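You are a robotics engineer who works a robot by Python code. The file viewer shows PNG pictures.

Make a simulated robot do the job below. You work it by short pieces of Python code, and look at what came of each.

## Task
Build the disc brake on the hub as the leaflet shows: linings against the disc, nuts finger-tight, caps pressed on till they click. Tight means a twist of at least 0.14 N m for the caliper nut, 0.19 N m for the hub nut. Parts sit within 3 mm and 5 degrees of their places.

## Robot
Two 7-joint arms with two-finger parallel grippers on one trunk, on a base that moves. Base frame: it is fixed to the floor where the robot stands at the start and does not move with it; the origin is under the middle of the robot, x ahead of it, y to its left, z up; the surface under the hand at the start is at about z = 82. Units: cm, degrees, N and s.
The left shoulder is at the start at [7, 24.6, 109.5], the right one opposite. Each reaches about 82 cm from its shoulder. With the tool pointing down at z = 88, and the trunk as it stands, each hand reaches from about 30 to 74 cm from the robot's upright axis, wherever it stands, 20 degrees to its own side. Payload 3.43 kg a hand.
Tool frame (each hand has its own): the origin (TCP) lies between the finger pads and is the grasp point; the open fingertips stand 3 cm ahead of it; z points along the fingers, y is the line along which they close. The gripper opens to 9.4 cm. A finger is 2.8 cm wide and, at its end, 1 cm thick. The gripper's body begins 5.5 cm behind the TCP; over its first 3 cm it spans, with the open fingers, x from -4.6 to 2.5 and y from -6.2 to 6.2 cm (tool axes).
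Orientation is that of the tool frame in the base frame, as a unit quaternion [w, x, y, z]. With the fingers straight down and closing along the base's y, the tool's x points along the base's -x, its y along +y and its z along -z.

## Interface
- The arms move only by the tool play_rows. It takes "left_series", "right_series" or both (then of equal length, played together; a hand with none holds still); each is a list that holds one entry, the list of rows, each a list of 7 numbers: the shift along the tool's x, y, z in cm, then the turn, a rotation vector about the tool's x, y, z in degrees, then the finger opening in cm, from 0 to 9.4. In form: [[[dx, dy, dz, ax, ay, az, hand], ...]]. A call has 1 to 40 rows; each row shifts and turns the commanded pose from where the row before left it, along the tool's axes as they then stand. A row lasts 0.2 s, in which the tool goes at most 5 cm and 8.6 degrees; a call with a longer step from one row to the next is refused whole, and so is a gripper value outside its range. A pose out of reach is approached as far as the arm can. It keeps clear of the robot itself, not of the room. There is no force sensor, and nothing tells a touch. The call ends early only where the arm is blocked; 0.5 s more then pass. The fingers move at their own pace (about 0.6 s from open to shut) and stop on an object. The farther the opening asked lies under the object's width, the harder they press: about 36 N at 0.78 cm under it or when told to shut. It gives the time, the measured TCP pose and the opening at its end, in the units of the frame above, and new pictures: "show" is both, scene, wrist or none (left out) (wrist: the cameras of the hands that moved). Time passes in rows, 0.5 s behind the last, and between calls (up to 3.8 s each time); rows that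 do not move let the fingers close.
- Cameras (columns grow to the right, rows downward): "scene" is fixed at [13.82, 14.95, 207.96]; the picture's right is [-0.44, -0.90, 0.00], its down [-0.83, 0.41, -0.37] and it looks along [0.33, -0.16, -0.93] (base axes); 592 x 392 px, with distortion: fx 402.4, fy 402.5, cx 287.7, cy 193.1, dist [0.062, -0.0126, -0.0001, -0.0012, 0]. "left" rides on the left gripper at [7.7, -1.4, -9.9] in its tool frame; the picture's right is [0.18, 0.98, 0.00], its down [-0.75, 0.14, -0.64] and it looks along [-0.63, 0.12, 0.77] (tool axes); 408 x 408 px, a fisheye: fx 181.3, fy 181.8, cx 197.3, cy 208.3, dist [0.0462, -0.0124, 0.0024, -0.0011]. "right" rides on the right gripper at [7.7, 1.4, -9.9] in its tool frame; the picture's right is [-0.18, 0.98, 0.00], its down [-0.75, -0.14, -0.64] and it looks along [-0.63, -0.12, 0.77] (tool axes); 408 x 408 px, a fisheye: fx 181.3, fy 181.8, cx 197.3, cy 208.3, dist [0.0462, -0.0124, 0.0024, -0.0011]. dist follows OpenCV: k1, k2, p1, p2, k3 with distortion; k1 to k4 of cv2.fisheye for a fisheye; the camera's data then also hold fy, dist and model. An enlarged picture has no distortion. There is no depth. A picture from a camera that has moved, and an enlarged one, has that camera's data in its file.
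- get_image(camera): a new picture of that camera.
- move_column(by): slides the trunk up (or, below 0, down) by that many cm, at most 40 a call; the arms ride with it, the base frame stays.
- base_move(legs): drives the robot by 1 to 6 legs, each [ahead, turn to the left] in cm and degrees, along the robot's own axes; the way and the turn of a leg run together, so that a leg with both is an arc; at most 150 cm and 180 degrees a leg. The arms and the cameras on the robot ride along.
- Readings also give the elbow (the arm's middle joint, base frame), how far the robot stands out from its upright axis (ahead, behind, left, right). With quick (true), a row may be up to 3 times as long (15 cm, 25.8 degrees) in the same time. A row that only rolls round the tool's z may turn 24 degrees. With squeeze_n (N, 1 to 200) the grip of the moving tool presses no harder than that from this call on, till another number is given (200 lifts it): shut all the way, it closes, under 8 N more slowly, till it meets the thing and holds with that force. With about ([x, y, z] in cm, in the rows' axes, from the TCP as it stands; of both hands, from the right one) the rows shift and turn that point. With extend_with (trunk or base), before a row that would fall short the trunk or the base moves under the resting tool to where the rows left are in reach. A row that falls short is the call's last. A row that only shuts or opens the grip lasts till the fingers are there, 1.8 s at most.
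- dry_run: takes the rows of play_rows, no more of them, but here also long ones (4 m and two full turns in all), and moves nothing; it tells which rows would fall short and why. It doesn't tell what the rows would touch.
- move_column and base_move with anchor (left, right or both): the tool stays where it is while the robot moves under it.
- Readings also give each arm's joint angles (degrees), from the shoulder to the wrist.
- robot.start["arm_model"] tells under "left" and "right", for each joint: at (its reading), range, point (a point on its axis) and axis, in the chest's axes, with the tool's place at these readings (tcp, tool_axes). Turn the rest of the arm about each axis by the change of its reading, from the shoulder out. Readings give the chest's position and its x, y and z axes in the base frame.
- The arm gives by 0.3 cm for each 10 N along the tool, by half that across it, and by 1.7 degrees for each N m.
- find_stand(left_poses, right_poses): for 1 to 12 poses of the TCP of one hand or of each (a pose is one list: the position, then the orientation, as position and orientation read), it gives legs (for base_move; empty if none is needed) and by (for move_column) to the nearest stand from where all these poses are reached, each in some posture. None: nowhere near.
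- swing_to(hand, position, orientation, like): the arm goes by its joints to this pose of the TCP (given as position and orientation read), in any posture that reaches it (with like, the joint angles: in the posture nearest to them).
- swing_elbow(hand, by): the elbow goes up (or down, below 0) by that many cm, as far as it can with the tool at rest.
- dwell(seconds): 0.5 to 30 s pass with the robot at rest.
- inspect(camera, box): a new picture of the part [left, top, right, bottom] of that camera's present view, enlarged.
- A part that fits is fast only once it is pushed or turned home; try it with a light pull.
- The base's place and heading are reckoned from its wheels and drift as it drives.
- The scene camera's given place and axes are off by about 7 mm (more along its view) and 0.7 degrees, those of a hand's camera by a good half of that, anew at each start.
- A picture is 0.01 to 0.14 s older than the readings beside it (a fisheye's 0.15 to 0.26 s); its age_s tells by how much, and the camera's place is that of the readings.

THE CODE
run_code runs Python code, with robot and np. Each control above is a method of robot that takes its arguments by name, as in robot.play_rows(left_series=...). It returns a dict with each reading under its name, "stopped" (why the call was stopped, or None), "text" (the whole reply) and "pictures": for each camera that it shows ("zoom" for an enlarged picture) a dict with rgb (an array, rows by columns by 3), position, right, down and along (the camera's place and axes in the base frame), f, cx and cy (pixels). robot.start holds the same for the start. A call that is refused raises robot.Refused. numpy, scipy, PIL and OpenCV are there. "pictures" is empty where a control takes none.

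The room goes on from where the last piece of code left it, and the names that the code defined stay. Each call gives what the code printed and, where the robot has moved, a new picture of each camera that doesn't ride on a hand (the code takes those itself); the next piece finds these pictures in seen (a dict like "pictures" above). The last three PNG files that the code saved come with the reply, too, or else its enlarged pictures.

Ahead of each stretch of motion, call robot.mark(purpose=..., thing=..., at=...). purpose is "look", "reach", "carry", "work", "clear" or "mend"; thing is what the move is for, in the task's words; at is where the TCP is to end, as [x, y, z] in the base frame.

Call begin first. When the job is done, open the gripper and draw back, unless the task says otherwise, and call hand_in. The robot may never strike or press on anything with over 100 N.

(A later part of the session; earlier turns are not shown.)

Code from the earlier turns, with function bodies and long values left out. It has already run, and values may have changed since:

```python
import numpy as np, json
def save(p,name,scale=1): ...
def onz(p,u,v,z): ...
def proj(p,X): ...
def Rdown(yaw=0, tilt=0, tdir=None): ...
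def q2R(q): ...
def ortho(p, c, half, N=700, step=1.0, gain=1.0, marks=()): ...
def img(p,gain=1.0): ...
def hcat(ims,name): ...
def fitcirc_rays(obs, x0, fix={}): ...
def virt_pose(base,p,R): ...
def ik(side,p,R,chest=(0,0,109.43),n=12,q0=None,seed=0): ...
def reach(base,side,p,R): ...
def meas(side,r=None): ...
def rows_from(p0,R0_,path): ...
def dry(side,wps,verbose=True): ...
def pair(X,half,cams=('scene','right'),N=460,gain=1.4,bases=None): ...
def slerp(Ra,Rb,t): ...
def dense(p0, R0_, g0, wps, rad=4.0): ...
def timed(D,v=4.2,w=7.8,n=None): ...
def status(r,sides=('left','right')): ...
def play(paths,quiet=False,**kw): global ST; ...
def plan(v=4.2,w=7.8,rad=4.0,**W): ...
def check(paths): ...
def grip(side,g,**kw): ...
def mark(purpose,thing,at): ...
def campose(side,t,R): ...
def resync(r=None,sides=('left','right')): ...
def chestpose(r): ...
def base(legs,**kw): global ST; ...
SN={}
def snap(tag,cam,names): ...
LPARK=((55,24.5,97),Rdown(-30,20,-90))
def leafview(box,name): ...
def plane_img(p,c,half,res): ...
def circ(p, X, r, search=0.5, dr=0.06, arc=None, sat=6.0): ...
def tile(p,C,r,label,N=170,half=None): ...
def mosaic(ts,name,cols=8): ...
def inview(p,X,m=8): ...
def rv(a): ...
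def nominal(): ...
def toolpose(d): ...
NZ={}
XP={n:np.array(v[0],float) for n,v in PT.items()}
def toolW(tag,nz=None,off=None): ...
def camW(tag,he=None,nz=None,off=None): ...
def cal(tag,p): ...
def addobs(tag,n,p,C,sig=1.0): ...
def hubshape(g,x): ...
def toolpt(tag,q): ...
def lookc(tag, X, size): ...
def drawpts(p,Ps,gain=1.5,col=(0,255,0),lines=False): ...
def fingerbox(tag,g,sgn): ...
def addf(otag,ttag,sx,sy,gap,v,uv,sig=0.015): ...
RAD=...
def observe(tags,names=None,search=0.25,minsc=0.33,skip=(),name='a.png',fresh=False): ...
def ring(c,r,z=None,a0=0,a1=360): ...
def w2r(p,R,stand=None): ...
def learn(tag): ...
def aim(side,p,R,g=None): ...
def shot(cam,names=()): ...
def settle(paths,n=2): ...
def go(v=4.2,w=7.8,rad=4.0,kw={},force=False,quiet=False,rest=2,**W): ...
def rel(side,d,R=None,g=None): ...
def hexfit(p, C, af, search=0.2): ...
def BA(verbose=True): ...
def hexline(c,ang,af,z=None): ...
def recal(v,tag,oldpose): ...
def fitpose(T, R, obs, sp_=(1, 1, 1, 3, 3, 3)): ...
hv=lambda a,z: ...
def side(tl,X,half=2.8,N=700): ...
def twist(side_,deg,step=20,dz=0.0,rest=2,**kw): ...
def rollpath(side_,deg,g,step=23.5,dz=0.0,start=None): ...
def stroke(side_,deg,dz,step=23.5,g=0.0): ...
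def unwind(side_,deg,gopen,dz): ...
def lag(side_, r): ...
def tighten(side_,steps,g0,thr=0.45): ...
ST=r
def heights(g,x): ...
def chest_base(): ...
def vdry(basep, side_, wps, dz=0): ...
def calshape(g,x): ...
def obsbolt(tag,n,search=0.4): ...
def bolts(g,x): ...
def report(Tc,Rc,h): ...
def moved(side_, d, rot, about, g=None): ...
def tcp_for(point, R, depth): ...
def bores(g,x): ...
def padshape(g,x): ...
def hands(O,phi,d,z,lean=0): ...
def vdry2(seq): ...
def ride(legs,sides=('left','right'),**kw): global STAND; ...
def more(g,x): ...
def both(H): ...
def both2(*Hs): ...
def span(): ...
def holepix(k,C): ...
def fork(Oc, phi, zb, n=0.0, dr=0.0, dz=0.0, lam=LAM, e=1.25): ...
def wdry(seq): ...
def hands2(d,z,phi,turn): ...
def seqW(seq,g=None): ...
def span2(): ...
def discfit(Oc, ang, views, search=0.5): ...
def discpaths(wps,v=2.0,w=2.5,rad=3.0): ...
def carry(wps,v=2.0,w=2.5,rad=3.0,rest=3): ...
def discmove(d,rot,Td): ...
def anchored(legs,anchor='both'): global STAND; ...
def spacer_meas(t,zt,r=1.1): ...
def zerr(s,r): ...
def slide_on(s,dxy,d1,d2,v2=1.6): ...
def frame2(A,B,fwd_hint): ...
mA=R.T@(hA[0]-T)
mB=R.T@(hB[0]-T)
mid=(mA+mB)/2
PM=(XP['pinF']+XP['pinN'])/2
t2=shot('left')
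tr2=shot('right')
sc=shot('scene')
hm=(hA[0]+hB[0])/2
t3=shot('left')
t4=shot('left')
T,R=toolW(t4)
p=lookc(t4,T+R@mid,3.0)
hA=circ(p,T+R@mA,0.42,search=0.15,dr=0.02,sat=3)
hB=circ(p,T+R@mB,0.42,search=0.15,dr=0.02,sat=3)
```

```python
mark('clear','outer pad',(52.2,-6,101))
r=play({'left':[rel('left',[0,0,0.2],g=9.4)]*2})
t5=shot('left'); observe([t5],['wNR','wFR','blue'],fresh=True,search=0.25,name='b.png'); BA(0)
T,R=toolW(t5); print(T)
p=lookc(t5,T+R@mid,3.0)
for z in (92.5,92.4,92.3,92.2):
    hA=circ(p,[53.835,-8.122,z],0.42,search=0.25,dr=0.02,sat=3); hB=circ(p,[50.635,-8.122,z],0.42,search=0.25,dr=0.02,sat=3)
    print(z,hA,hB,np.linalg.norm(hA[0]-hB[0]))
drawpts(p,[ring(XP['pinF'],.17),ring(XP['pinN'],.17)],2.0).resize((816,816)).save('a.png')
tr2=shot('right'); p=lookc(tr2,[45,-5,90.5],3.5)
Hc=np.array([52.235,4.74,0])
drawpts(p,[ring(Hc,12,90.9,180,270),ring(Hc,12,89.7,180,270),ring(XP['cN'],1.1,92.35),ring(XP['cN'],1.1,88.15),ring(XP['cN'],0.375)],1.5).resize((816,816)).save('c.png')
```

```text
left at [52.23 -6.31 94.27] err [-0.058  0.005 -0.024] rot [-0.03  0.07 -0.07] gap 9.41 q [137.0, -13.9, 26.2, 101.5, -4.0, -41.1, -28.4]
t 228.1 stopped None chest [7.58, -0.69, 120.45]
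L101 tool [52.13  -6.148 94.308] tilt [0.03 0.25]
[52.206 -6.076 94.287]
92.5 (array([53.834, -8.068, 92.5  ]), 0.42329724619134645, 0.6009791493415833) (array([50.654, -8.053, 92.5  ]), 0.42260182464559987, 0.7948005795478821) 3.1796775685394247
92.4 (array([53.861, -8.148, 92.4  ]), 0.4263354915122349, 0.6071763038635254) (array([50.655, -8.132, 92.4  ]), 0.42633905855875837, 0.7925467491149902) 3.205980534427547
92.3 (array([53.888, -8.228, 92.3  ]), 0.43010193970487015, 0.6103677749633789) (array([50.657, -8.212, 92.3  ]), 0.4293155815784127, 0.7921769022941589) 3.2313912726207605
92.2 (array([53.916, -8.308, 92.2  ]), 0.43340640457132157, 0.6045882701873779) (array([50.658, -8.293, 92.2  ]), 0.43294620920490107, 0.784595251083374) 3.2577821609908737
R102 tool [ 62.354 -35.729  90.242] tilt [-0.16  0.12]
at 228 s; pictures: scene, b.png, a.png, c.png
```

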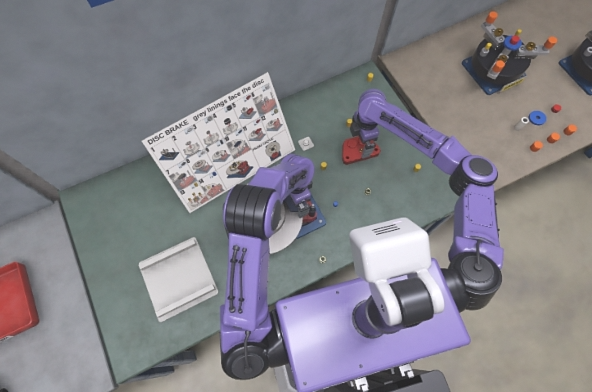

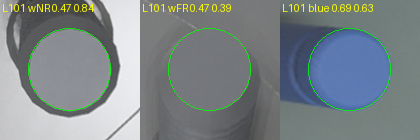

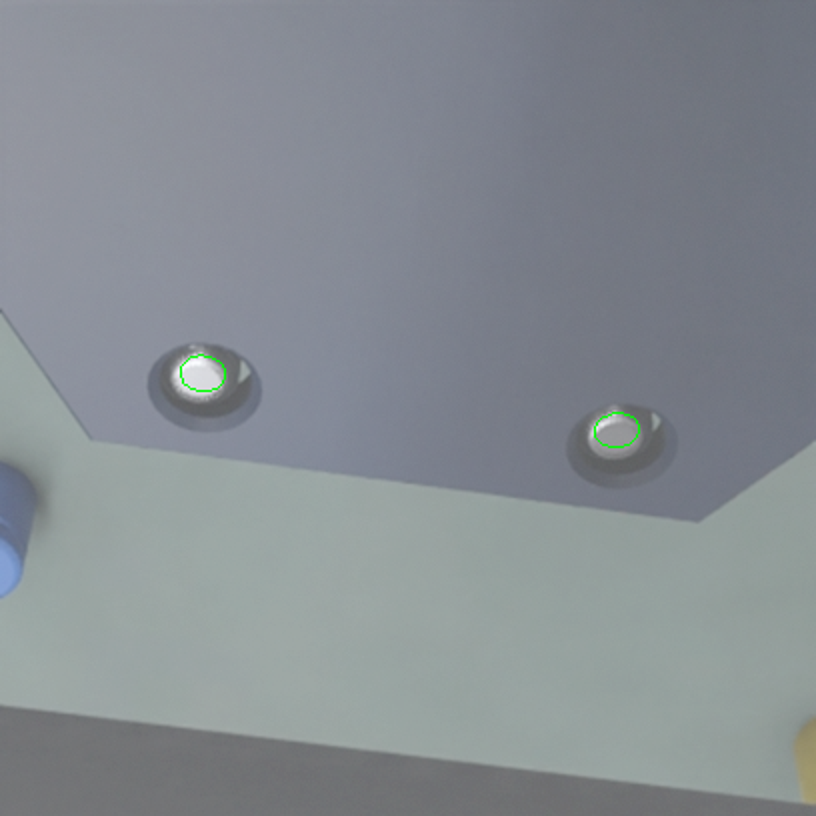

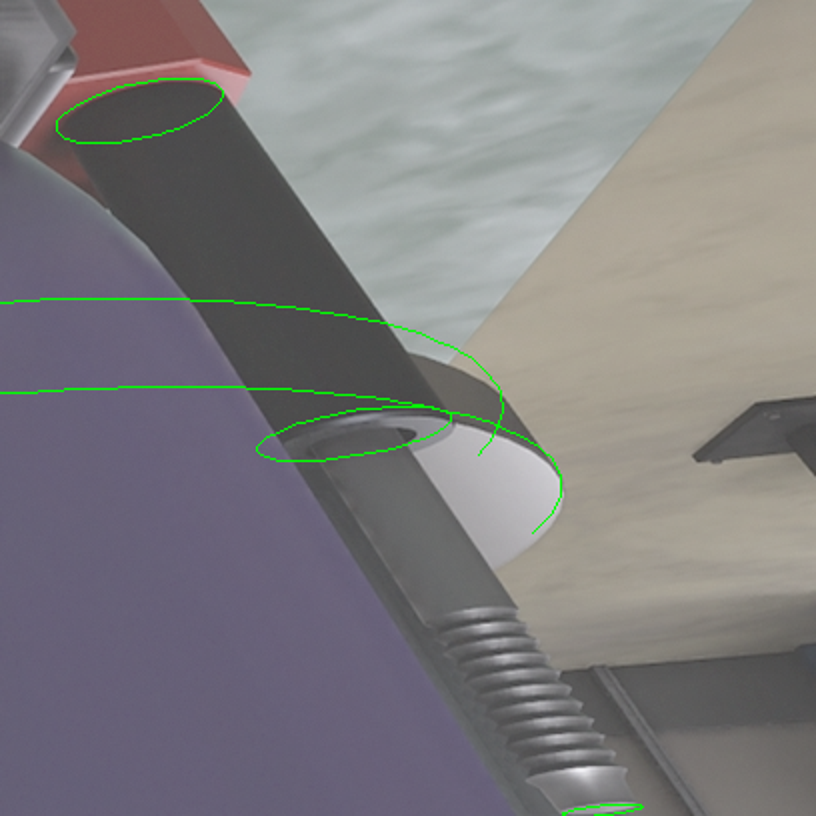

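```python
learn(t5)
observe([tr2],['uA','uB','yel2'],fresh=True,search=0.3,name='d.png'); BA(0); learn(tr2)
cU,fU,aU=frame2(XP['uA'],XP['uB'],-10); GU=cU+fU*2.62; GU[2]=84.45-1.0+2.98; RU=Rdown(aU+90); print(GU,aU,LPARK)
mark('reach','upper caliper half',GU)
r=go(v=4.0,rest=0,rad=3,left=[rel('left',[0,0,8.0],g=9.4),aim('left',(54,14,103),Rdown(310,10,-90),3),aim('left',LPARK[0],LPARK[1],1.0)],
     right=[aim('right',GU+[0,0,2],RU,9.4),aim('right',GU,RU,9.4)])
r=grip('right',0.0)
t1=shot('right'); T,R=toolW(t1); tl=shot('left')
p=lookc(t1,[GU[0],GU[1],84.45],8.5); ortho(p,[GU[0],GU[1],84.45],8,800,gain=1.4,marks=[(*XP['uA'][:2],.57),(*XP['uB'][:2],.57)]).save('a.png')
save(side(tl,[52.2,-6,92.5],8),'b.png')
```

```text
track err left [-0.046  0.116 -0.008] [-0.03   0.146 -0.084]
track err right [ 0.129  0.159 -0.252] [ 0.146  0.055 -0.102]
[ 62.276 -35.856  86.43 ] -9.8509742396507 ((55, 24.5, 97), array([[-0.866,  0.5  ,  0.   ],
       [ 0.47 ,  0.814, -0.342],
       [-0.171, -0.296, -0.94 ]]))
left at [55.17 24.36 97.12] err [0.018 0.104 0.112] rot [-0.08 -0.   -0.18] gap 1.02 q [155.9, 33.7, -13.7, 118.1, 3.0, -39.1, -30.1]
right at [ 62.27 -36.08  86.49] err [ 0.15   0.079 -0.192] rot [0.25 0.29 0.06] gap 9.38 q [68.3, 34.8, 100.6, 66.2, -75.6, -97.4, -30.7]
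t 231.1 stopped None chest [7.58, -0.68, 120.49]
right at [ 62.3  -36.03  86.5 ] err [ 0.18   0.129 -0.182] rot [ 0.22 -0.03 -0.03] gap 8.37 q [68.4, 34.9, 100.4, 66.4, -75.7, -97.2, -30.6]
t 232.1 stopped None chest [7.58, -0.66, 120.49]
R103 tool [ 62.362 -35.895  86.498] tilt [0.09 0.  ]
L104 tool [55.085 24.572 97.152] tilt [  0.12 -20.08]
at 232 s; pictures: scene, d.png, a.png, b.png
```

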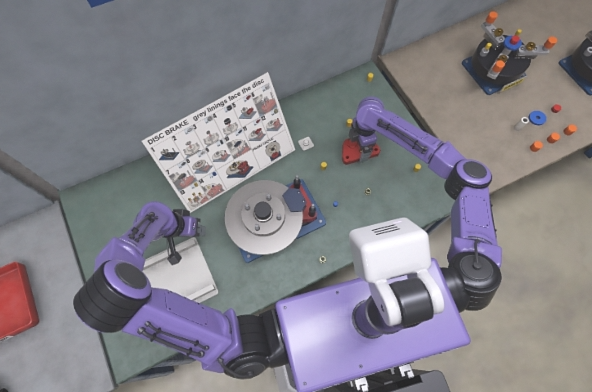

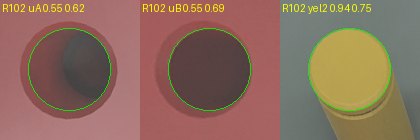

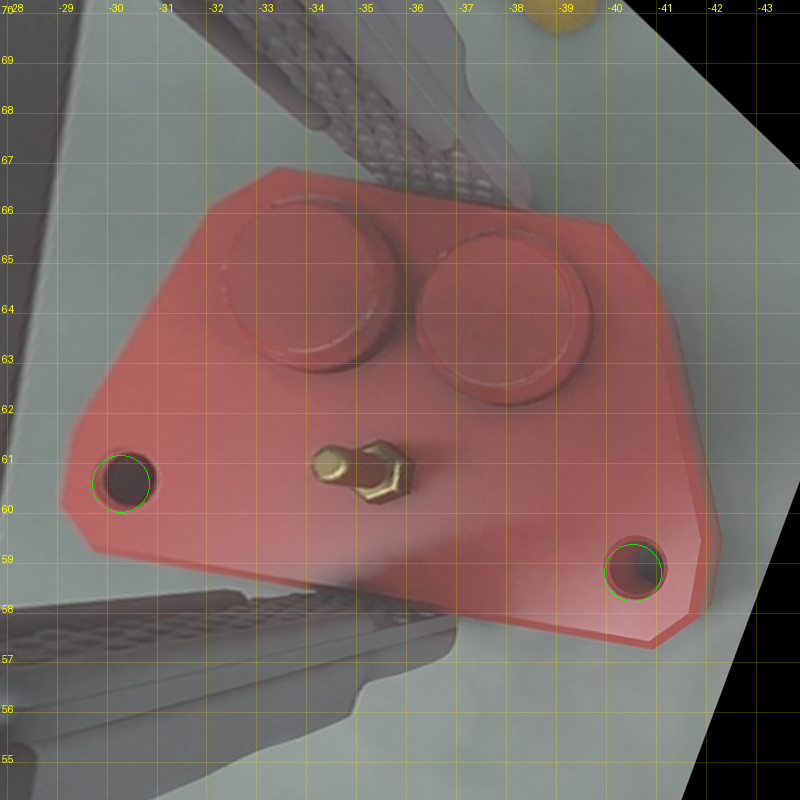

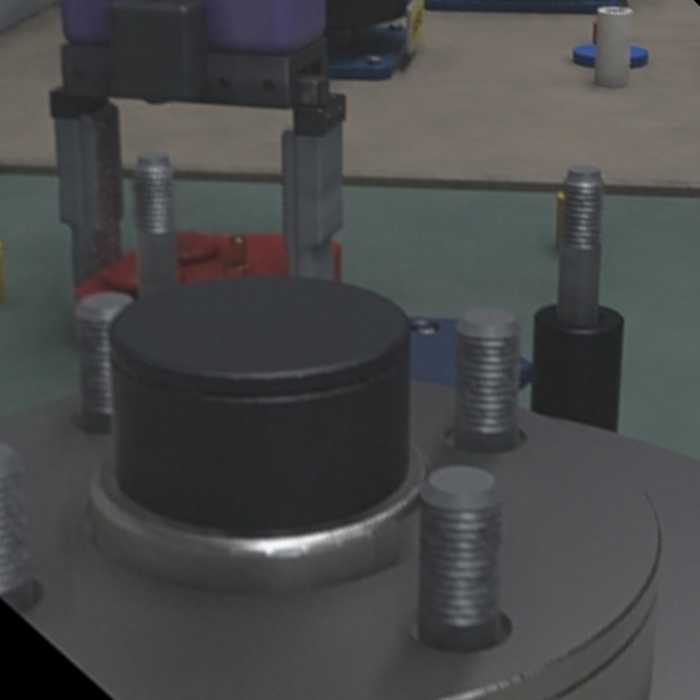

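```python
for n in ('uA','uB'): RAD.pop(n,None)
def holes_u(t,mA,mB,r=0.55,search=0.2):
    T,R=toolW(t); out=[]; ts=[]
    for m in (mA,mB):
        X=T+R@m; p=lookc(t,X,1.6); c=circ(p,X,r,search=search,dr=0.02,sat=3); out.append(c); ts.append(tile(p,c[0],c[1],'%.3f %.2f'%c[1:],300))
    mosaic(ts,'c.png',2); return out
mA=R.T@(XP['uA']+[.07,-.05,0]-T); mB=R.T@(XP['uB']+[.07,-.15,0]-T)
hA,hB=holes_u(t1,mA,mB); print(hA,hB,np.linalg.norm(hA[0]-hB[0]))
mA=R.T@(hA[0]-T); mB=R.T@(hB[0]-T); print(mA,mB); mid=(mA+mB)/2
RUP=Rdown(180); d=RUP@(mA-mB); dy=np.degrees(np.arctan2(d[1],d[0])); print(d,dy); RUP=Rdown(180-dy)
CM=(XP['cF']+XP['cN'])/2; Th=np.array([CM[0],CM[1],96.12+0.6+2.45])-RUP@mid; print(Th)
mark('carry','upper caliper half',Th-[0,0,4.3])
r=go(v=3.6,rest=3,rad=3.5,right=[aim('right',GU+[-.3,.5,8],Rdown(aU+100),0),aim('right',(Th[0]+1.5,Th[1]-8,Th[2]+0.8),Rdown(170),0),aim('right',Th,RUP,0)])
t2=shot('right'); tl=shot('left')
hcat([img(SN[t2]['full'],1.2).resize((700,700)),img(side(tl,[52.2,-7,97],8),1.3)],'a.png')
observe([t2],['wNR','wFR','wNL','wFL','blue','yel3'],fresh=True,search=0.35,name='b.png')
```

```text
(array([ 58.92 , -40.589,  84.455]), 0.5405474483384058, 0.7773869633674622) (array([ 60.679, -30.431,  84.456]), 0.5411079120500929, 0.8314011096954346) 10.309063161339544
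[5.21  2.601 2.037] [-5.099  2.587  2.04 ]
[10.309 -0.015  0.002] -0.08129057462930228
[ 52.169  -6.666 101.208]
right at [ 52.41  -6.73 101.47] err [0.332 0.216 0.009] rot [ 0.15  0.06 -0.06] gap 8.37 q [77.9, 14.7, 102.8, 94.7, -57.3, -124.8, -69.7]
t 236.9 stopped None chest [7.68, -0.53, 120.45]
R105 tool [ 52.35   -6.577 101.477] tilt [0.01 0.11]
L106 tool [55.168 24.536 97.062] tilt [  0.16 -20.05]
at 237 s; pictures: scene, c.png, a.png, b.png
```

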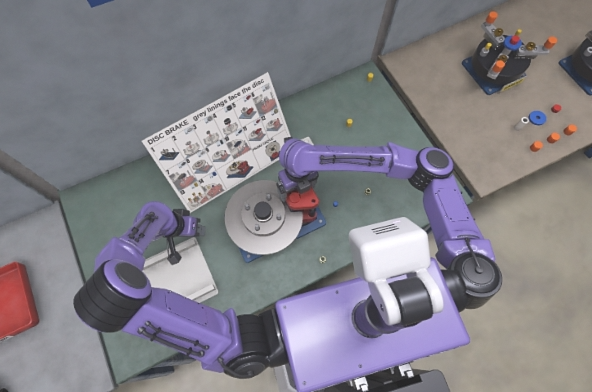

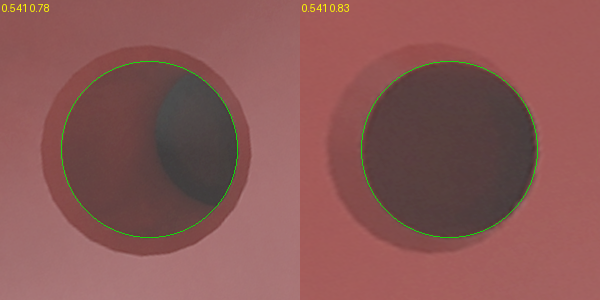

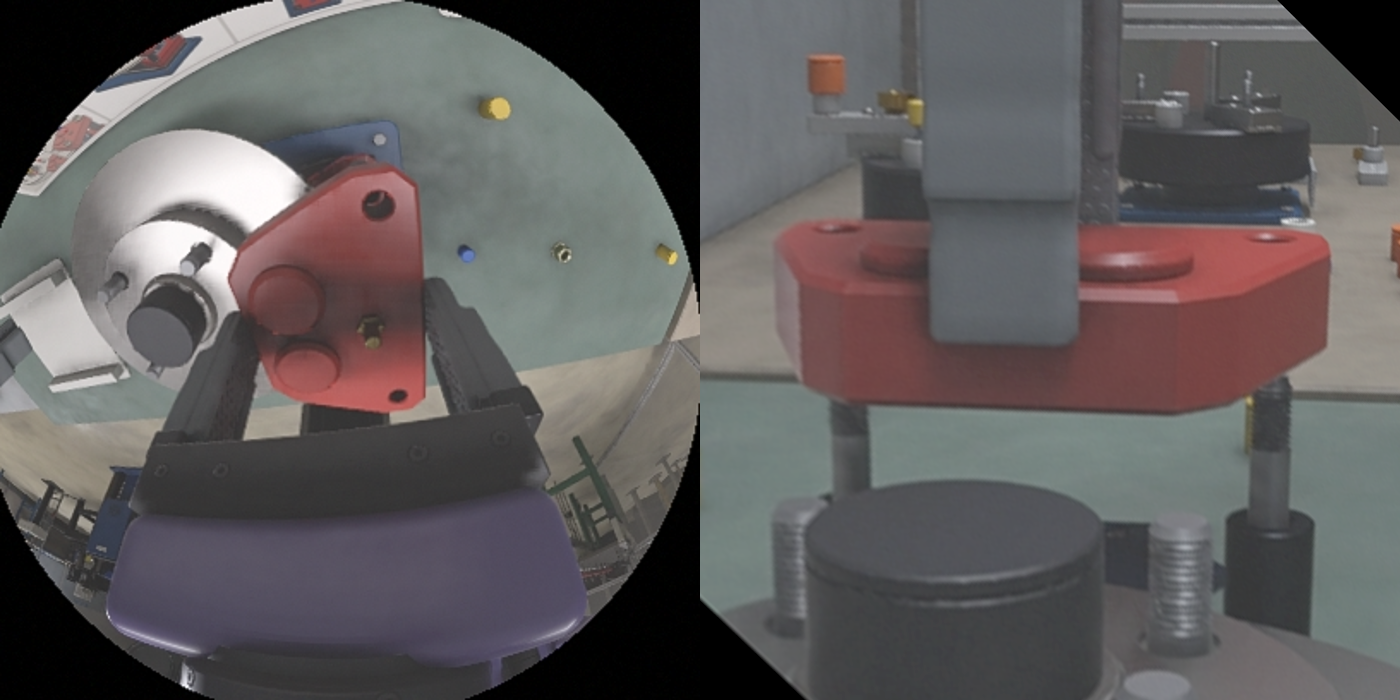

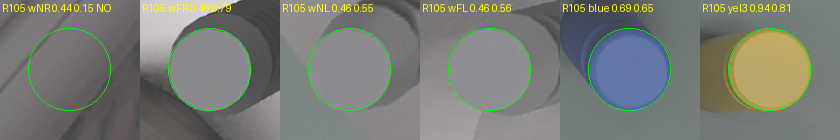

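```python
obsbolt(t2,'boltF'); BA(0); T,R=toolW(t2); print(T,np.degrees(np.arcsin(R[:2,2])))
hA,hB=holes_u(t2,mA+[0,0,.1],mB+[-.08,0,.1]); o=camW(t2)[0]
k=10.404/np.linalg.norm(hA[0]-hB[0]); A_=o+(hA[0]-o)*k; B_=o+(hB[0]-o)*k; print(k,A_,B_,R.T@(A_-T),R.T@(B_-T)); print(XP['cF'],XP['cN'])
p=lookc(t2,A_,1.6); drawpts(p,[ring(XP['cF'],.375),ring(A_,.55),ring(A_,.55,A_[2]-2.3)],2.0).resize((600,600)).save('a.png')
observe([tl],['wNR','wFR','wNL','wFL'],fresh=True,search=0.35,name='b.png'); BA(0)
p=side(tl,[52.2,-8,97.5],7.5,1000); drawpts(p,[ring(A_,.65,A_[2]+.1),ring(B_,.65,B_[2]+.1),ring(XP['cF'],.5),ring(XP['cN'],.5),ring(XP['cN'],1.1,92.43)],1.6).save('b.png')
```

```text
R105 boltF [-0.067  0.051  0.   ] 0.89 0.65
[ 52.406  -6.629 101.476] [0.016 0.103]
1.000725181757524 [57.596 -9.231 99.327] [47.192 -9.237 99.322] [5.183 2.618 2.146] [-5.221  2.6    2.148]
[57.428 -9.254 96.129] [47.024 -9.261 96.133]
at 237 s; pictures: c.png, a.png, b.png
```

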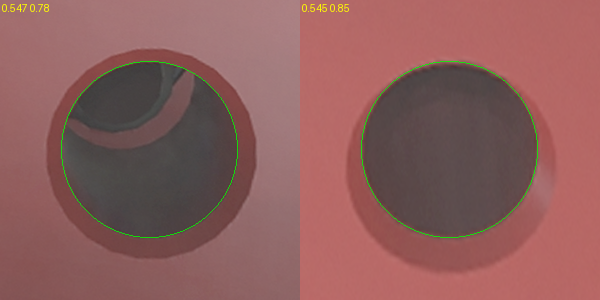

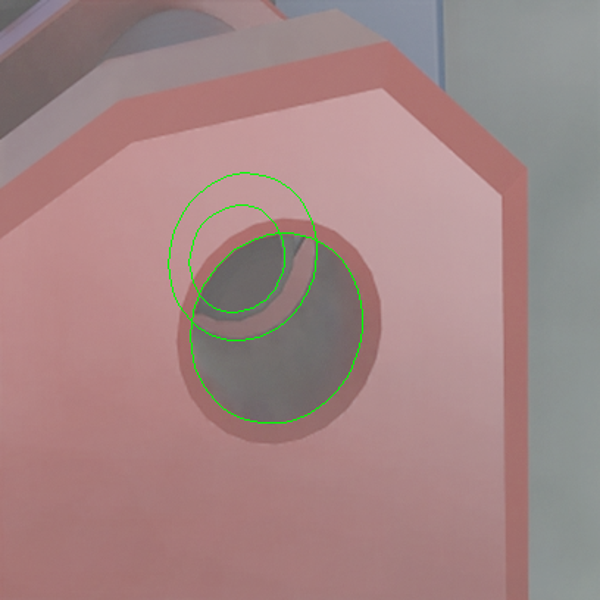

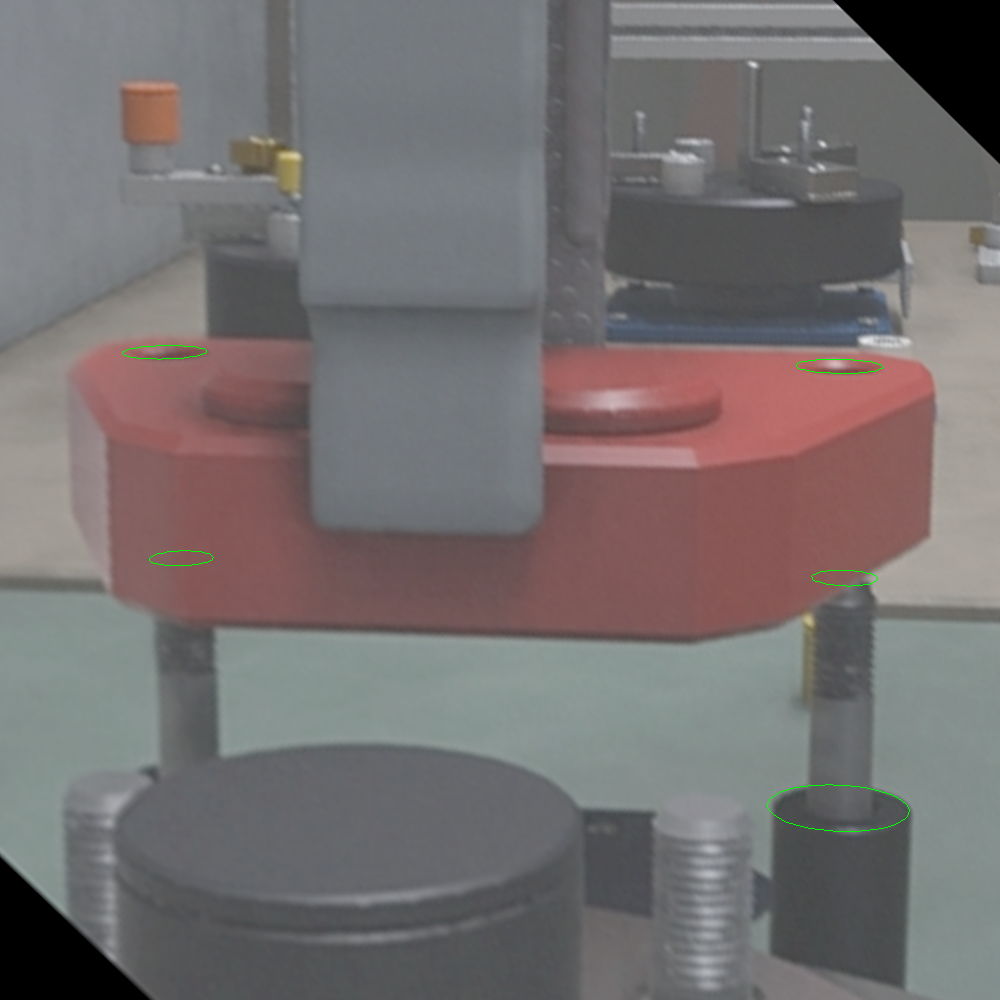

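```python
e0=zerr('right',ST)
r=go(v=0.45,rest=0,rad=0.3,right=[rel('right',[-0.168,-0.023,-0.4]),rel('right',[-0.168,-0.023,-1.7])])
if not r['stopped'] and zerr('right',r)-e0<0.22:
    r=go(v=0.7,rest=3,right=[rel('right',[0,0,-2.9])])
t3=shot('right'); tl=shot('left'); T,R=toolW(t3)
p=side(tl,[52.2,-8,94.5],7.5,900); drawpts(p,[ring(XP['cF'],.65,94.85),ring(XP['cN'],.65,94.85),ring(XP['cN'],1.1,92.43)],1.6).save('b.png')
save(lookc(t3,T+R@[1.5,1,2],7),'a.png',2)
```

```text
right at [52.13 -6.92 99.73] err [ 0.22   0.049 -0.031] rot [ 0.26 -0.29 -0.06] gap 8.37 q [76.0, 15.2, 101.9, 95.6, -60.5, -122.9, -70.7]
t 238.4 stopped None chest [7.72, -0.56, 120.43]
right at [52.1  -6.81 97.12] err [0.19  0.159 0.259] rot [ 0.15 -0.29 -0.06] gap 8.37 q [72.5, 15.0, 101.7, 94.8, -65.1, -121.3, -72.6]
t 240.3 stopped None chest [7.7, -0.47, 120.34]
R107 tool [52.176 -6.679 97.105] tilt [ 0.31 -0.05]
L108 tool [55.109 24.555 97.067] tilt [  0.13 -20.11]
at 240 s; pictures: scene, b.png, a.png
```

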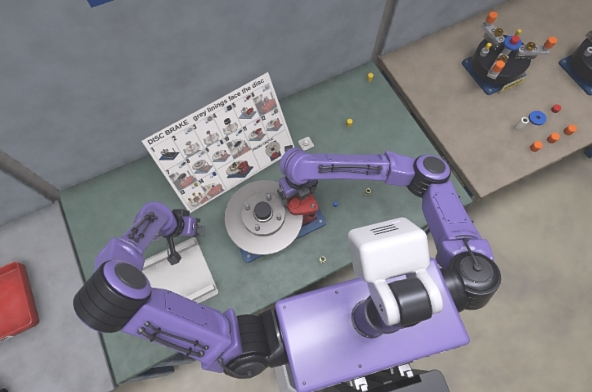

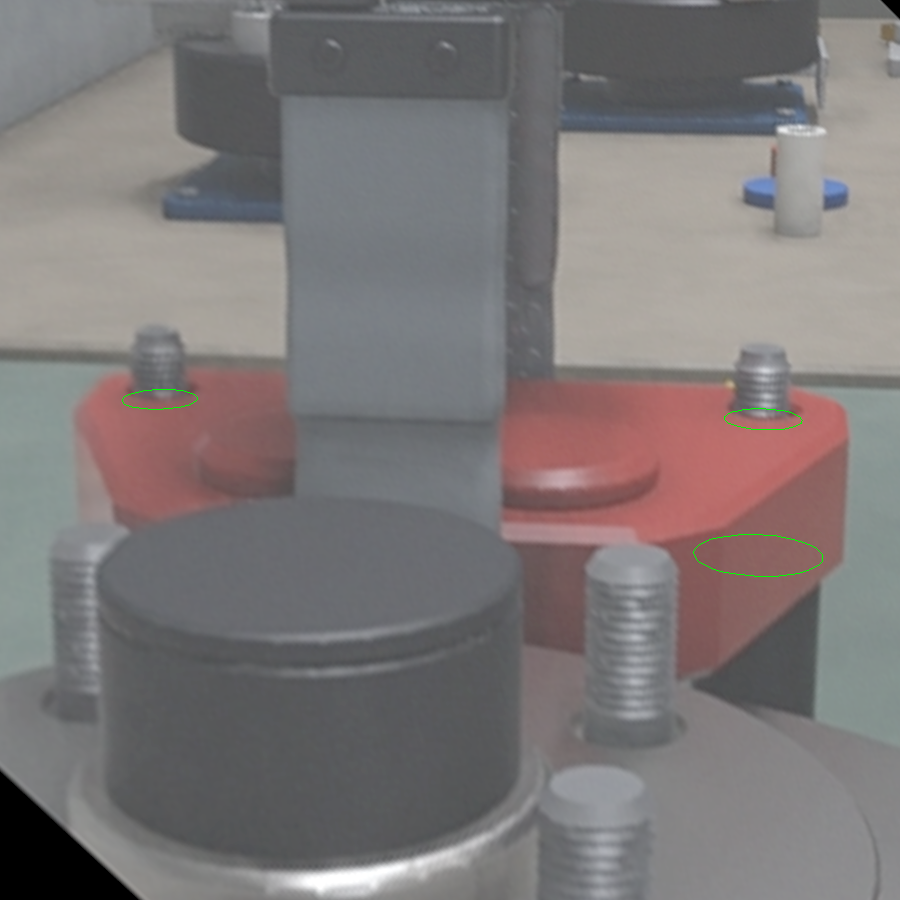

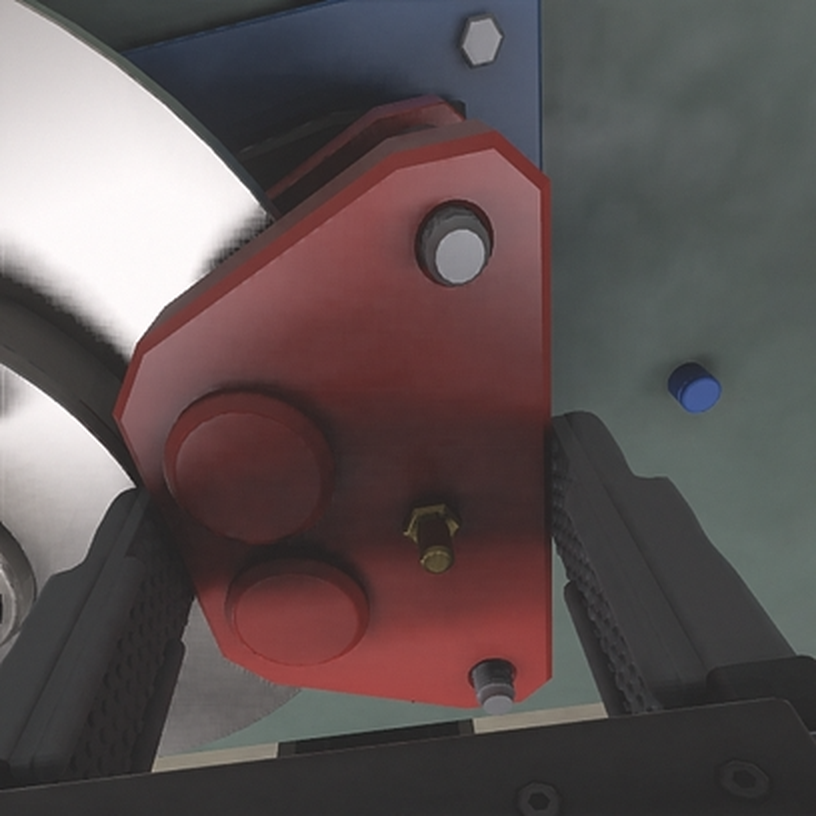

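```python
mark('clear','upper caliper half',(52.2,-6.7,102))
r=play({'right':[rel('right',[0,0,0.2],g=9.4)]*2})
t4=shot('right'); tl=shot('left')
observe([t4],['wFR','wNL','wFL','blue','yel3','cF','cN'],fresh=True,search=0.3,name='c.png'); obsbolt(t4,'boltF')
observe([tl],['wNR','wFR','wNL','wFL'],fresh=True,search=0.35,name='d.png'); BA(0)
T,R=toolW(t4); print(T)
ims=[]
for n in ('cF','cN'):
    C=XP[n]; p=side(tl,[C[0],C[1],95.2],1.8,450); ims.append(drawpts(p,[ring(C,.65,95.05),ring(C,.65,94.85),ring(C,.375)],1.8))
hcat(ims,'b.png')
ims=[]
for n in ('cF','cN'):
    C=XP[n]; p=side(t4,[C[0],C[1],95.2],1.8,450); ims.append(drawpts(p,[ring(C,.65,95.05),ring(C,.375)],1.8))
hcat(ims,'a.png')
```

```text
right at [52.02 -6.84 96.86] err [ 0.11   0.129 -0.201] rot [ 0.15 -0.29 -0.06] gap 9.4 q [72.2, 15.2, 101.5, 95.0, -65.4, -121.0, -72.7]
t 241.7 stopped None chest [7.59, -0.62, 120.35]
R109 tool [52.03  -6.779 96.828] tilt [ 0.25 -0.03]
L110 tool [55.005 24.537 97.11 ] tilt [  0.14 -20.06]
R109 boltF [0.09  0.024 0.   ] 0.88 0.67
[51.947 -6.785 96.882]
at 242 s; pictures: scene, d.png, b.png, a.png
```

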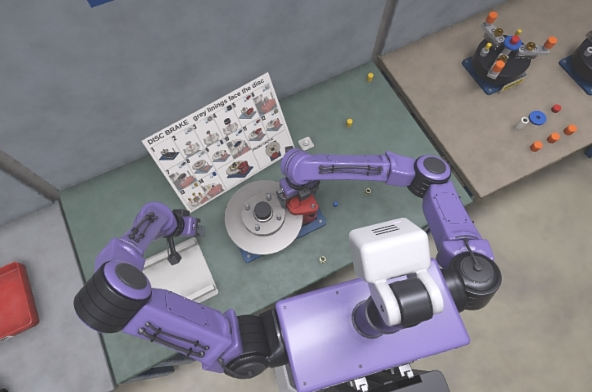

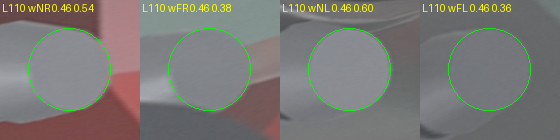

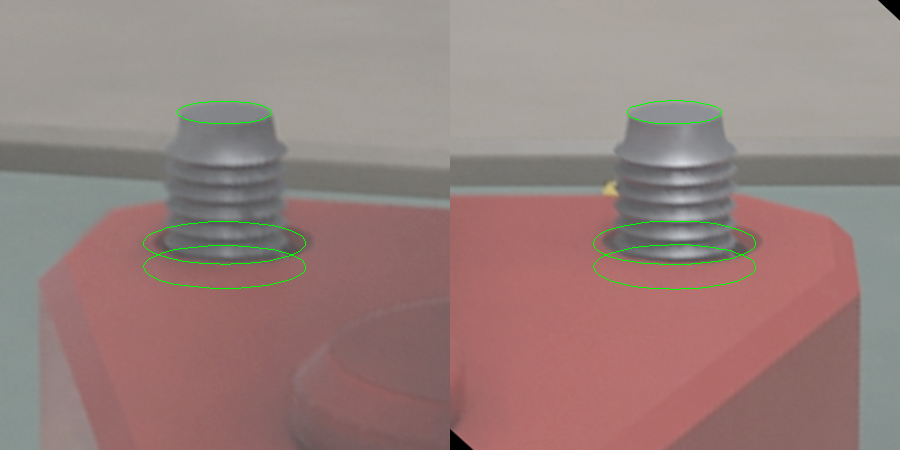

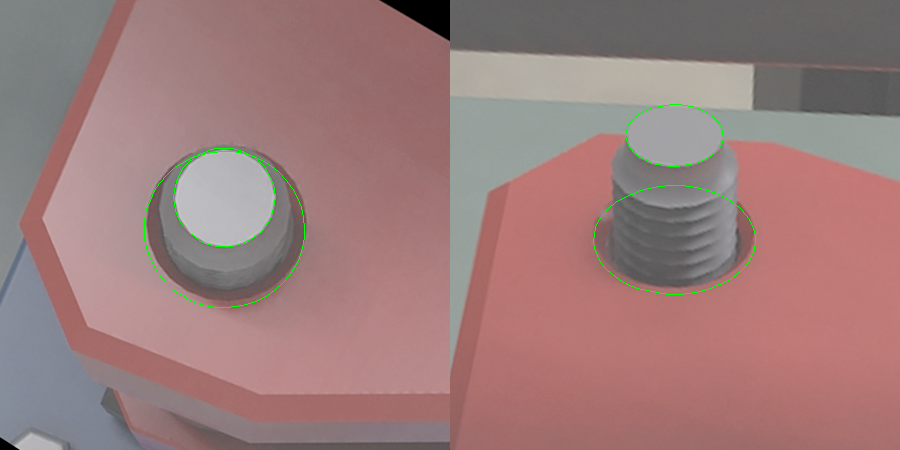

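```python
learn(t4)
print([ (j['range']) for j in robot.start['arm_model']['right']['joints']] if 'joints' in robot.start['arm_model']['right'] else robot.start['arm_model']['right'])
N2=np.array([47.2,-31.0,83.1]); RN=Rdown(135)
mark('reach','caliper nut',(47.2,-31,85.4))
r=go(v=4.2,rest=3,rad=3,right=[rel('right',[0,0,5.5],g=9.4),aim('right',(49,-22,100),Rdown(150),3.2),aim('right',(47.2,-31,91),RN,3.2),aim('right',(47.2,-31,87.6),RN,3.2)])
t1=shot('right')
observe([t1],['cF','cN','blue','yel3','yel4'],fresh=True,search=0.3,name='c.png')
p=lookc(t1,N2,1.8); ortho(p,N2,1.6,600,step=0.5,gain=1.5).save('a.png')
p=side(t1,[52.2,-10,91],7.5,1000); img(p,1.6).save('b.png')
```

```text
track err right [ 0.085  0.07  -0.179] [ 0.054 -0.196 -0.077]
{'at': [169.6, 48.8, 49.54, 108.87, 6.53, -128.02, 92.93], 'range': [[-66.0, 170.0], [-23.0, 147.0], [-147.0, 147.0], [2.0, 144.0], [-164.0, 164.0], [-164.0, 164.0], [-172.0, 172.0]], 'point': [[6.99, -17.69, 0.01], [6.99, -24.61, 0.01], [8.02, -31.15, 5.64], [12.63, -44.91, 20.09], [20.77, -38.86, 24.62], [35.86, -22.54, 29.45], [35.86, -22.54, 23.95]], 'axis': [[0.0, -1.0, 0.0001], [0.9836, 0.0, -0.1804], [0.1188, -0.7523, 0.648], [-0.6603, 0.4275, 0.6174], [0.6633, 0.7176, 0.2125], [0.8652, 0.0453, -0.4995], [0.0008, 0.0005, -1.0]], 'slides': [False, False, False, False, False, False, False], 'tcp': [35.87, -22.53, 10.45], 'tool_axes': [[-1.0, -0.0009, -0.0008], [-0.0009, 1.0, 0.0005], [0.0008, 0.0005, -1.0]]}
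right at [ 47.3  -31.22  87.51] err [ 0.195 -0.047 -0.269] rot [0.19 0.12 0.14] gap 3.23 q [59.4, 56.8, 102.2, 110.7, -79.0, -100.3, -61.8]
t 244.5 stopped None chest [7.57, -0.64, 120.39]
R111 tool [ 47.319 -31.08   87.551] tilt [-0.29  0.16]
at 245 s; pictures: scene, c.png, a.png, b.png
```

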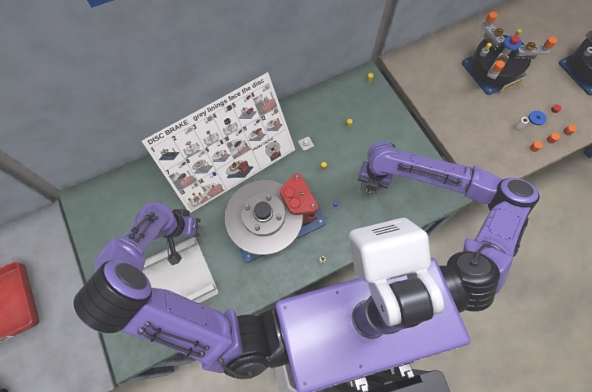

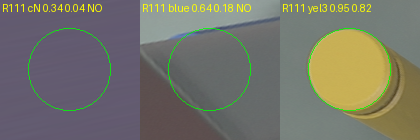

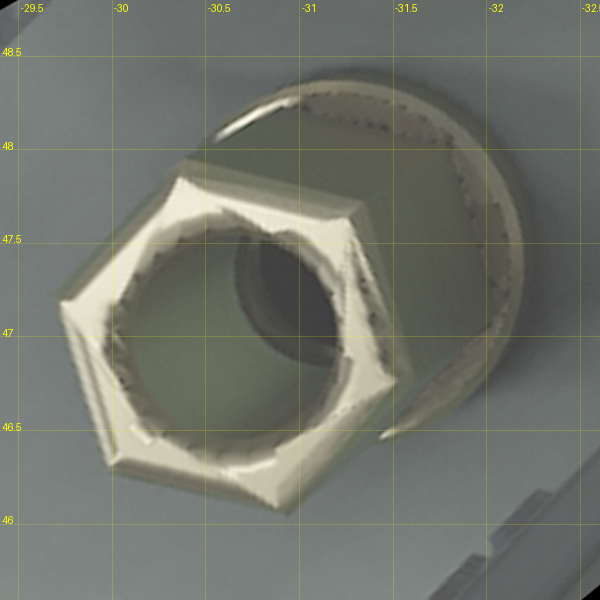

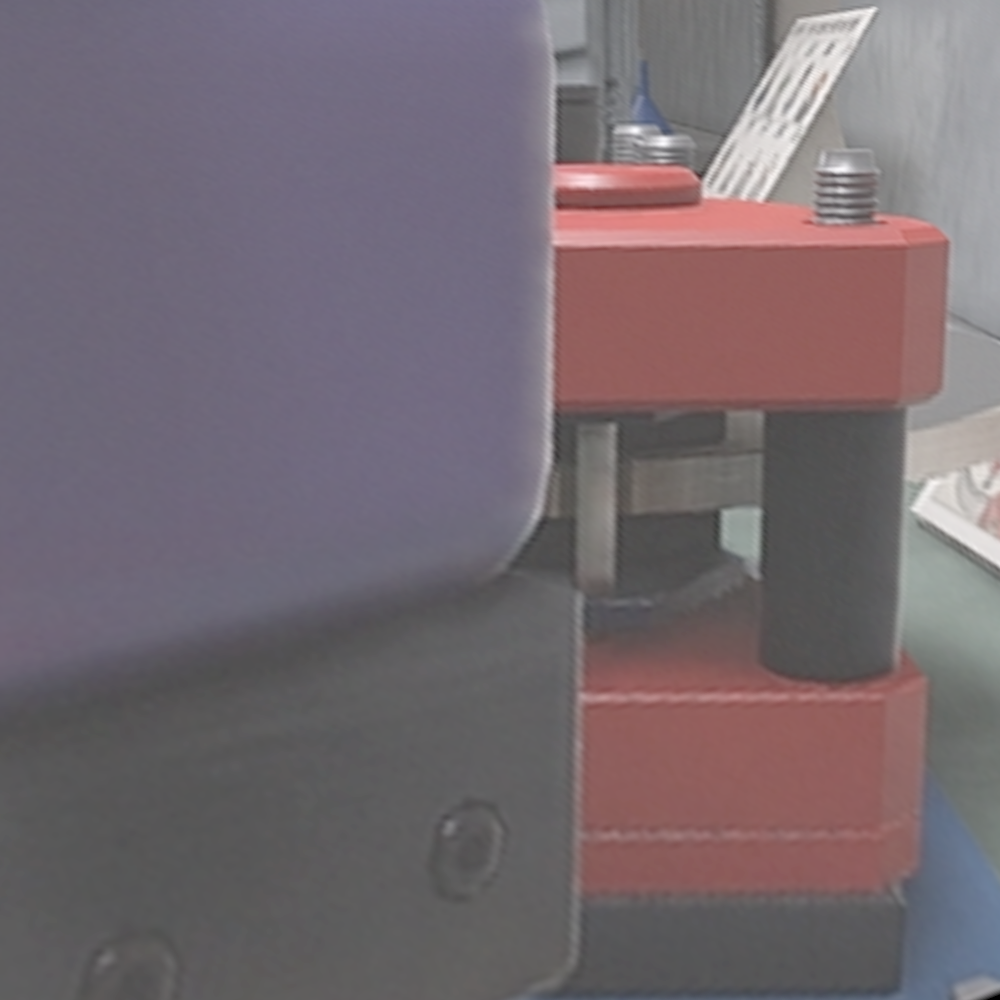

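```python
addobs_ok=None
p=lookc(t1,XP['cF'],1.5); print(circ(p,XP['cF'],0.375,search=0.4,dr=0.02))
BA(0); T,R=toolW(t1); print(T)
p=lookc(t1,[47.2,-31,83],1.8); camdir=np.degrees(np.arctan2(*(p['position']-N2)[1::-1]))
cf=circ(p,[47.1,-30.85,82.05],1.0,search=0.35,dr=0.06,arc=[(camdir-75,camdir+75)]); print('flange',cf)
for z in (83.1,83.3,83.5,83.7):
    X=onz(p,*proj(p,[46.97,-30.62,83.1])[0],z); h=hexfit(p,X,1.58); print(z,h)
C=XP['cF']; p2=side(t1,[C[0],C[1],92.3],2.5,800)
drawpts(p2,[ring(C,1.1,92.43),[[C[0]-3,-10.86,92.66],[C[0]+1,-10.86,92.66]],[[C[0]-3,-10.86,92.43],[C[0]+1,-10.86,92.43]]],1.8).save('b.png')
save(side(t1,[47.1,-30.9,82.8],1.6,600),'a.png')
```

```text
(array([57.373, -8.963, 96.123]), 0.379644139766402, 0.541309118270874)
[ 47.349 -31.102  87.547]
flange (array([ 47.083, -30.748,  82.05 ]), 1.0574577543321497, 0.6628797054290771)
83.1 (array([ 46.962, -30.628,  83.1  ]), np.float64(46.709987224706595), np.float64(1.5677410746096792), np.float64(0.6637608885834918))
83.3 (array([ 47.033, -30.73 ,  83.3  ]), np.float64(46.27044162687583), np.float64(1.5441198227008237), np.float64(0.6654773184509837))
83.5 (array([ 47.106, -30.83 ,  83.5  ]), np.float64(46.27058903032444), np.float64(1.5200410798847863), np.float64(0.6642149039013677))
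83.7 (array([ 47.173, -30.933,  83.7  ]), np.float64(46.88887450179254), np.float64(1.5027536242466675), np.float64(0.6650228506948911))
at 245 s; pictures: b.png, a.png
```

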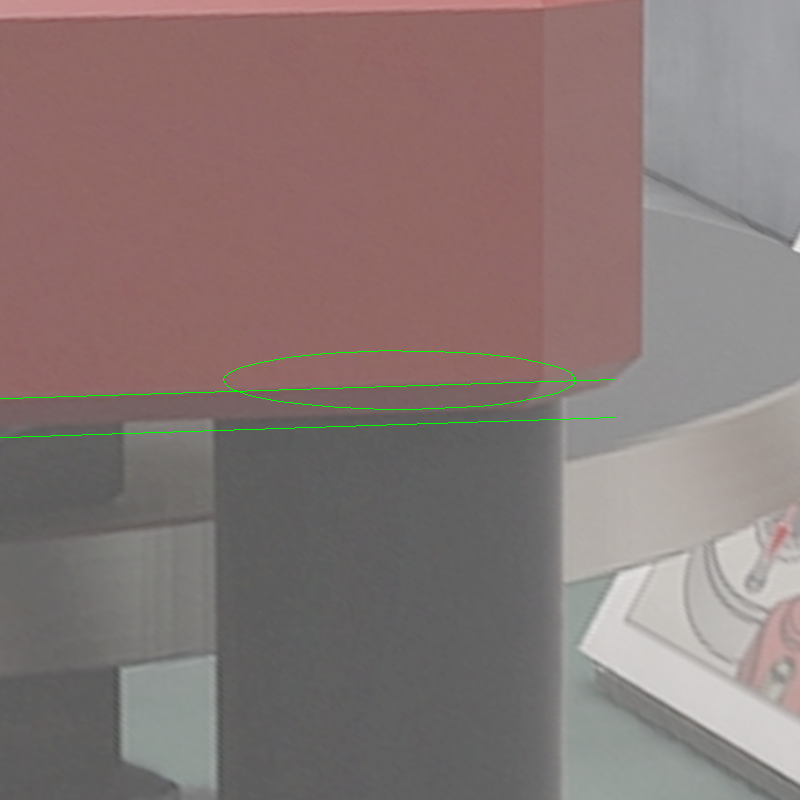

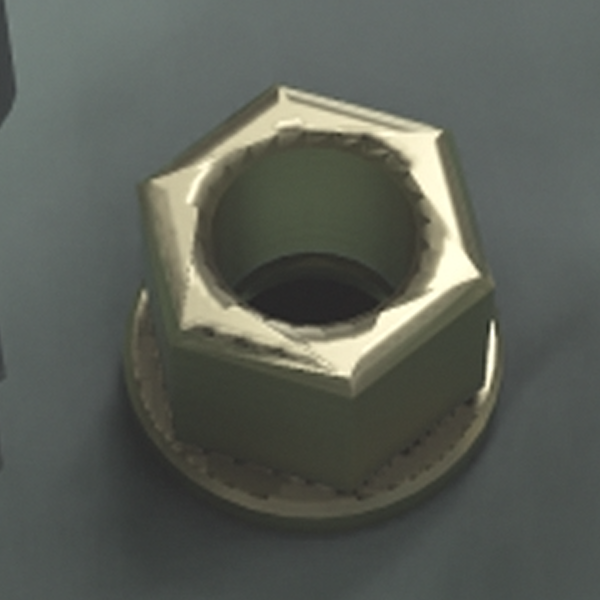

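```python
learn(t1)
N2=np.array([47.07,-30.78,85.5]); RN=Rdown(136.5)
r=go(v=1.2,rest=1,rad=0.5,right=[aim('right',N2+[0,0,1.0],RN,3.0),aim('right',N2,RN,3.0)])
r=grip('right',0.0)
t1=shot('right'); T,R=toolW(t1)
p=lookc(t1,[47.07,-30.8,83],1.8); save(p,'a.png',1.5)
print(hexfit(p,[47.07,-30.78,83.37],1.55))
for n in ('cF','cN'):
    C=XP[n]
    for y in (250,260,270,280):
        print(n,y,dry('right',[aim('right',(50,-20,101),Rdown(200)),aim('right',(C[0],C[1],100),Rdown(y))])['text'][:150])
```

```text
track err right [ 0.231 -0.03  -0.232] [0.209 0.09  0.11 ]
right at [ 47.06 -30.76  85.55] err [ 0.233  0.09  -0.182] rot [-0.09 -0.04  0.06] gap 3.02 q [57.8, 56.1, 100.8, 110.2, -82.9, -97.3, -63.6]
t 245.8 stopped None chest [7.57, -0.65, 120.39]
right at [ 47.06 -30.77  85.53] err [ 0.233  0.08  -0.202] rot [-0.09 -0.04  0.06] gap 1.59 q [57.8, 56.1, 100.7, 110.2, -83.0, -97.3, -63.6]
t 246.3 stopped None chest [7.57, -0.65, 120.39]
R112 tool [ 47.05  -30.67   85.575] tilt [ 0.14 -0.27]
(array([ 47.08 , -30.796,  83.37 ]), np.float64(32.06013977264649), np.float64(1.4587398576271315), np.float64(0.33539677660673894))
Traceback (most recent call last):
  File "code135", line 11, in <module>
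    print(n,y,dry('right',[aim('right',(50,-20,101),Rdown(200)),aim('right',(C[0],C[1],100),Rdown(y))])['text'][:150])
              ~~~^^^^^^^^^^^^^^^^^^^^^^^^^^^^^^^^^^^^^^^^^^^^^^^^^^^^^^^^^^^^^^^^^^^^^^^^^^^^^^^^^^^^^^
  File "code14", line 13, in dry
    rows=rows_from(CMD[side][0],CMD[side][1],[(w[0],w[1],w[2] if len(w)>2 else CMD[side][2]) for w in wps])
  File "code14", line 10, in rows_from
    rows.append([float(x) for x in d]+[float(x) for x in a]+[float(g)]); p,R=np.array(q,float),Q
                                                             ~~~~~^^^
TypeError: float() argument must be a string or a real number, not 'NoneType'
at 246 s; pictures: scene, a.png
```

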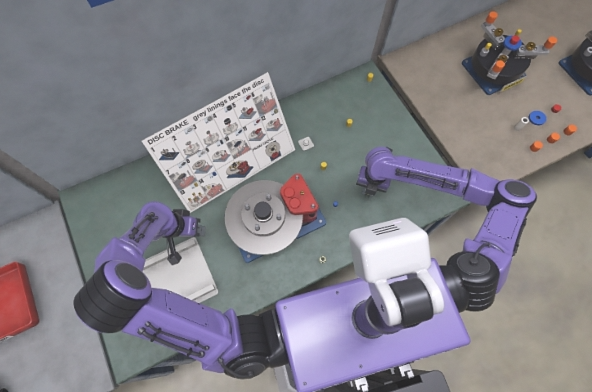

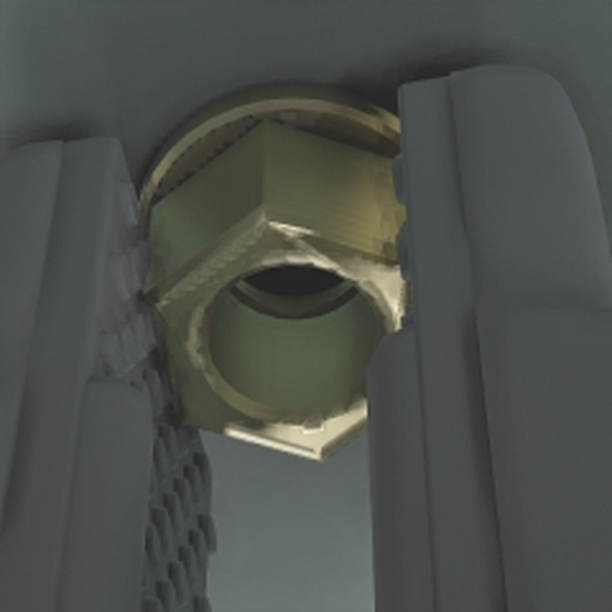

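```python
def nut_in_hand(t,zb=3.55,h=1.35,name='a.png'):
    T,R=toolW(t); p=lookc(t,T+R@[0,0,zb-0.7],1.8); camdir=np.degrees(np.arctan2(*(p['position']-T)[1::-1]))
    xd=np.degrees(np.arctan2(R[1,0],R[0,0]))
    cf=circ(p,T+R@[0,0,zb-0.05],1.05,search=0.25,dr=0.01,arc=[(xd-55,xd+55)])
    cb=circ(p,T+R@[0,0,zb-h],0.62,search=0.2,dr=0.03,arc=[(xd-60,xd+60),(xd+120,xd+240)])
    print('flange',R.T@(cf[0]-T),cf[1:],'bore',R.T@(cb[0]-T),cb[1:])
    drawpts(p,[ring(cf[0],cf[1]),ring(cb[0],cb[1]),[T+R@[0,0,zb-h]]],1.6).resize((700,700)).save(name); return cf,cb
x=nut_in_hand(t1)
for n in ('cF','cN'):
    C=XP[n]
    for y in (255,270,285):
        w=[aim('right',(50,-20,101),Rdown(200),0),aim('right',(C[0],C[1],99),Rdown(y),0)]+[aim('right',(C[0],C[1],99),Rdown(y-k),0) for k in (120,240,360)]
        print(n,y,dry('right',w)['text'][:300].replace('\n',' '))
```

```text
flange [ 0.092 -0.004  3.5  ] (1.0583620663134068, 0.7408008575439453) bore [ 0.116 -0.003  2.201] (0.6046130794013276, 0.6534319519996643)
cF 255 every row is in reach
cF 270 every row is in reach
cF 285 every row is in reach
cN 255 every row is in reach
cN 270 every row is in reach
cN 285 every row is in reach
at 246 s; pictures: scene, a.png
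```

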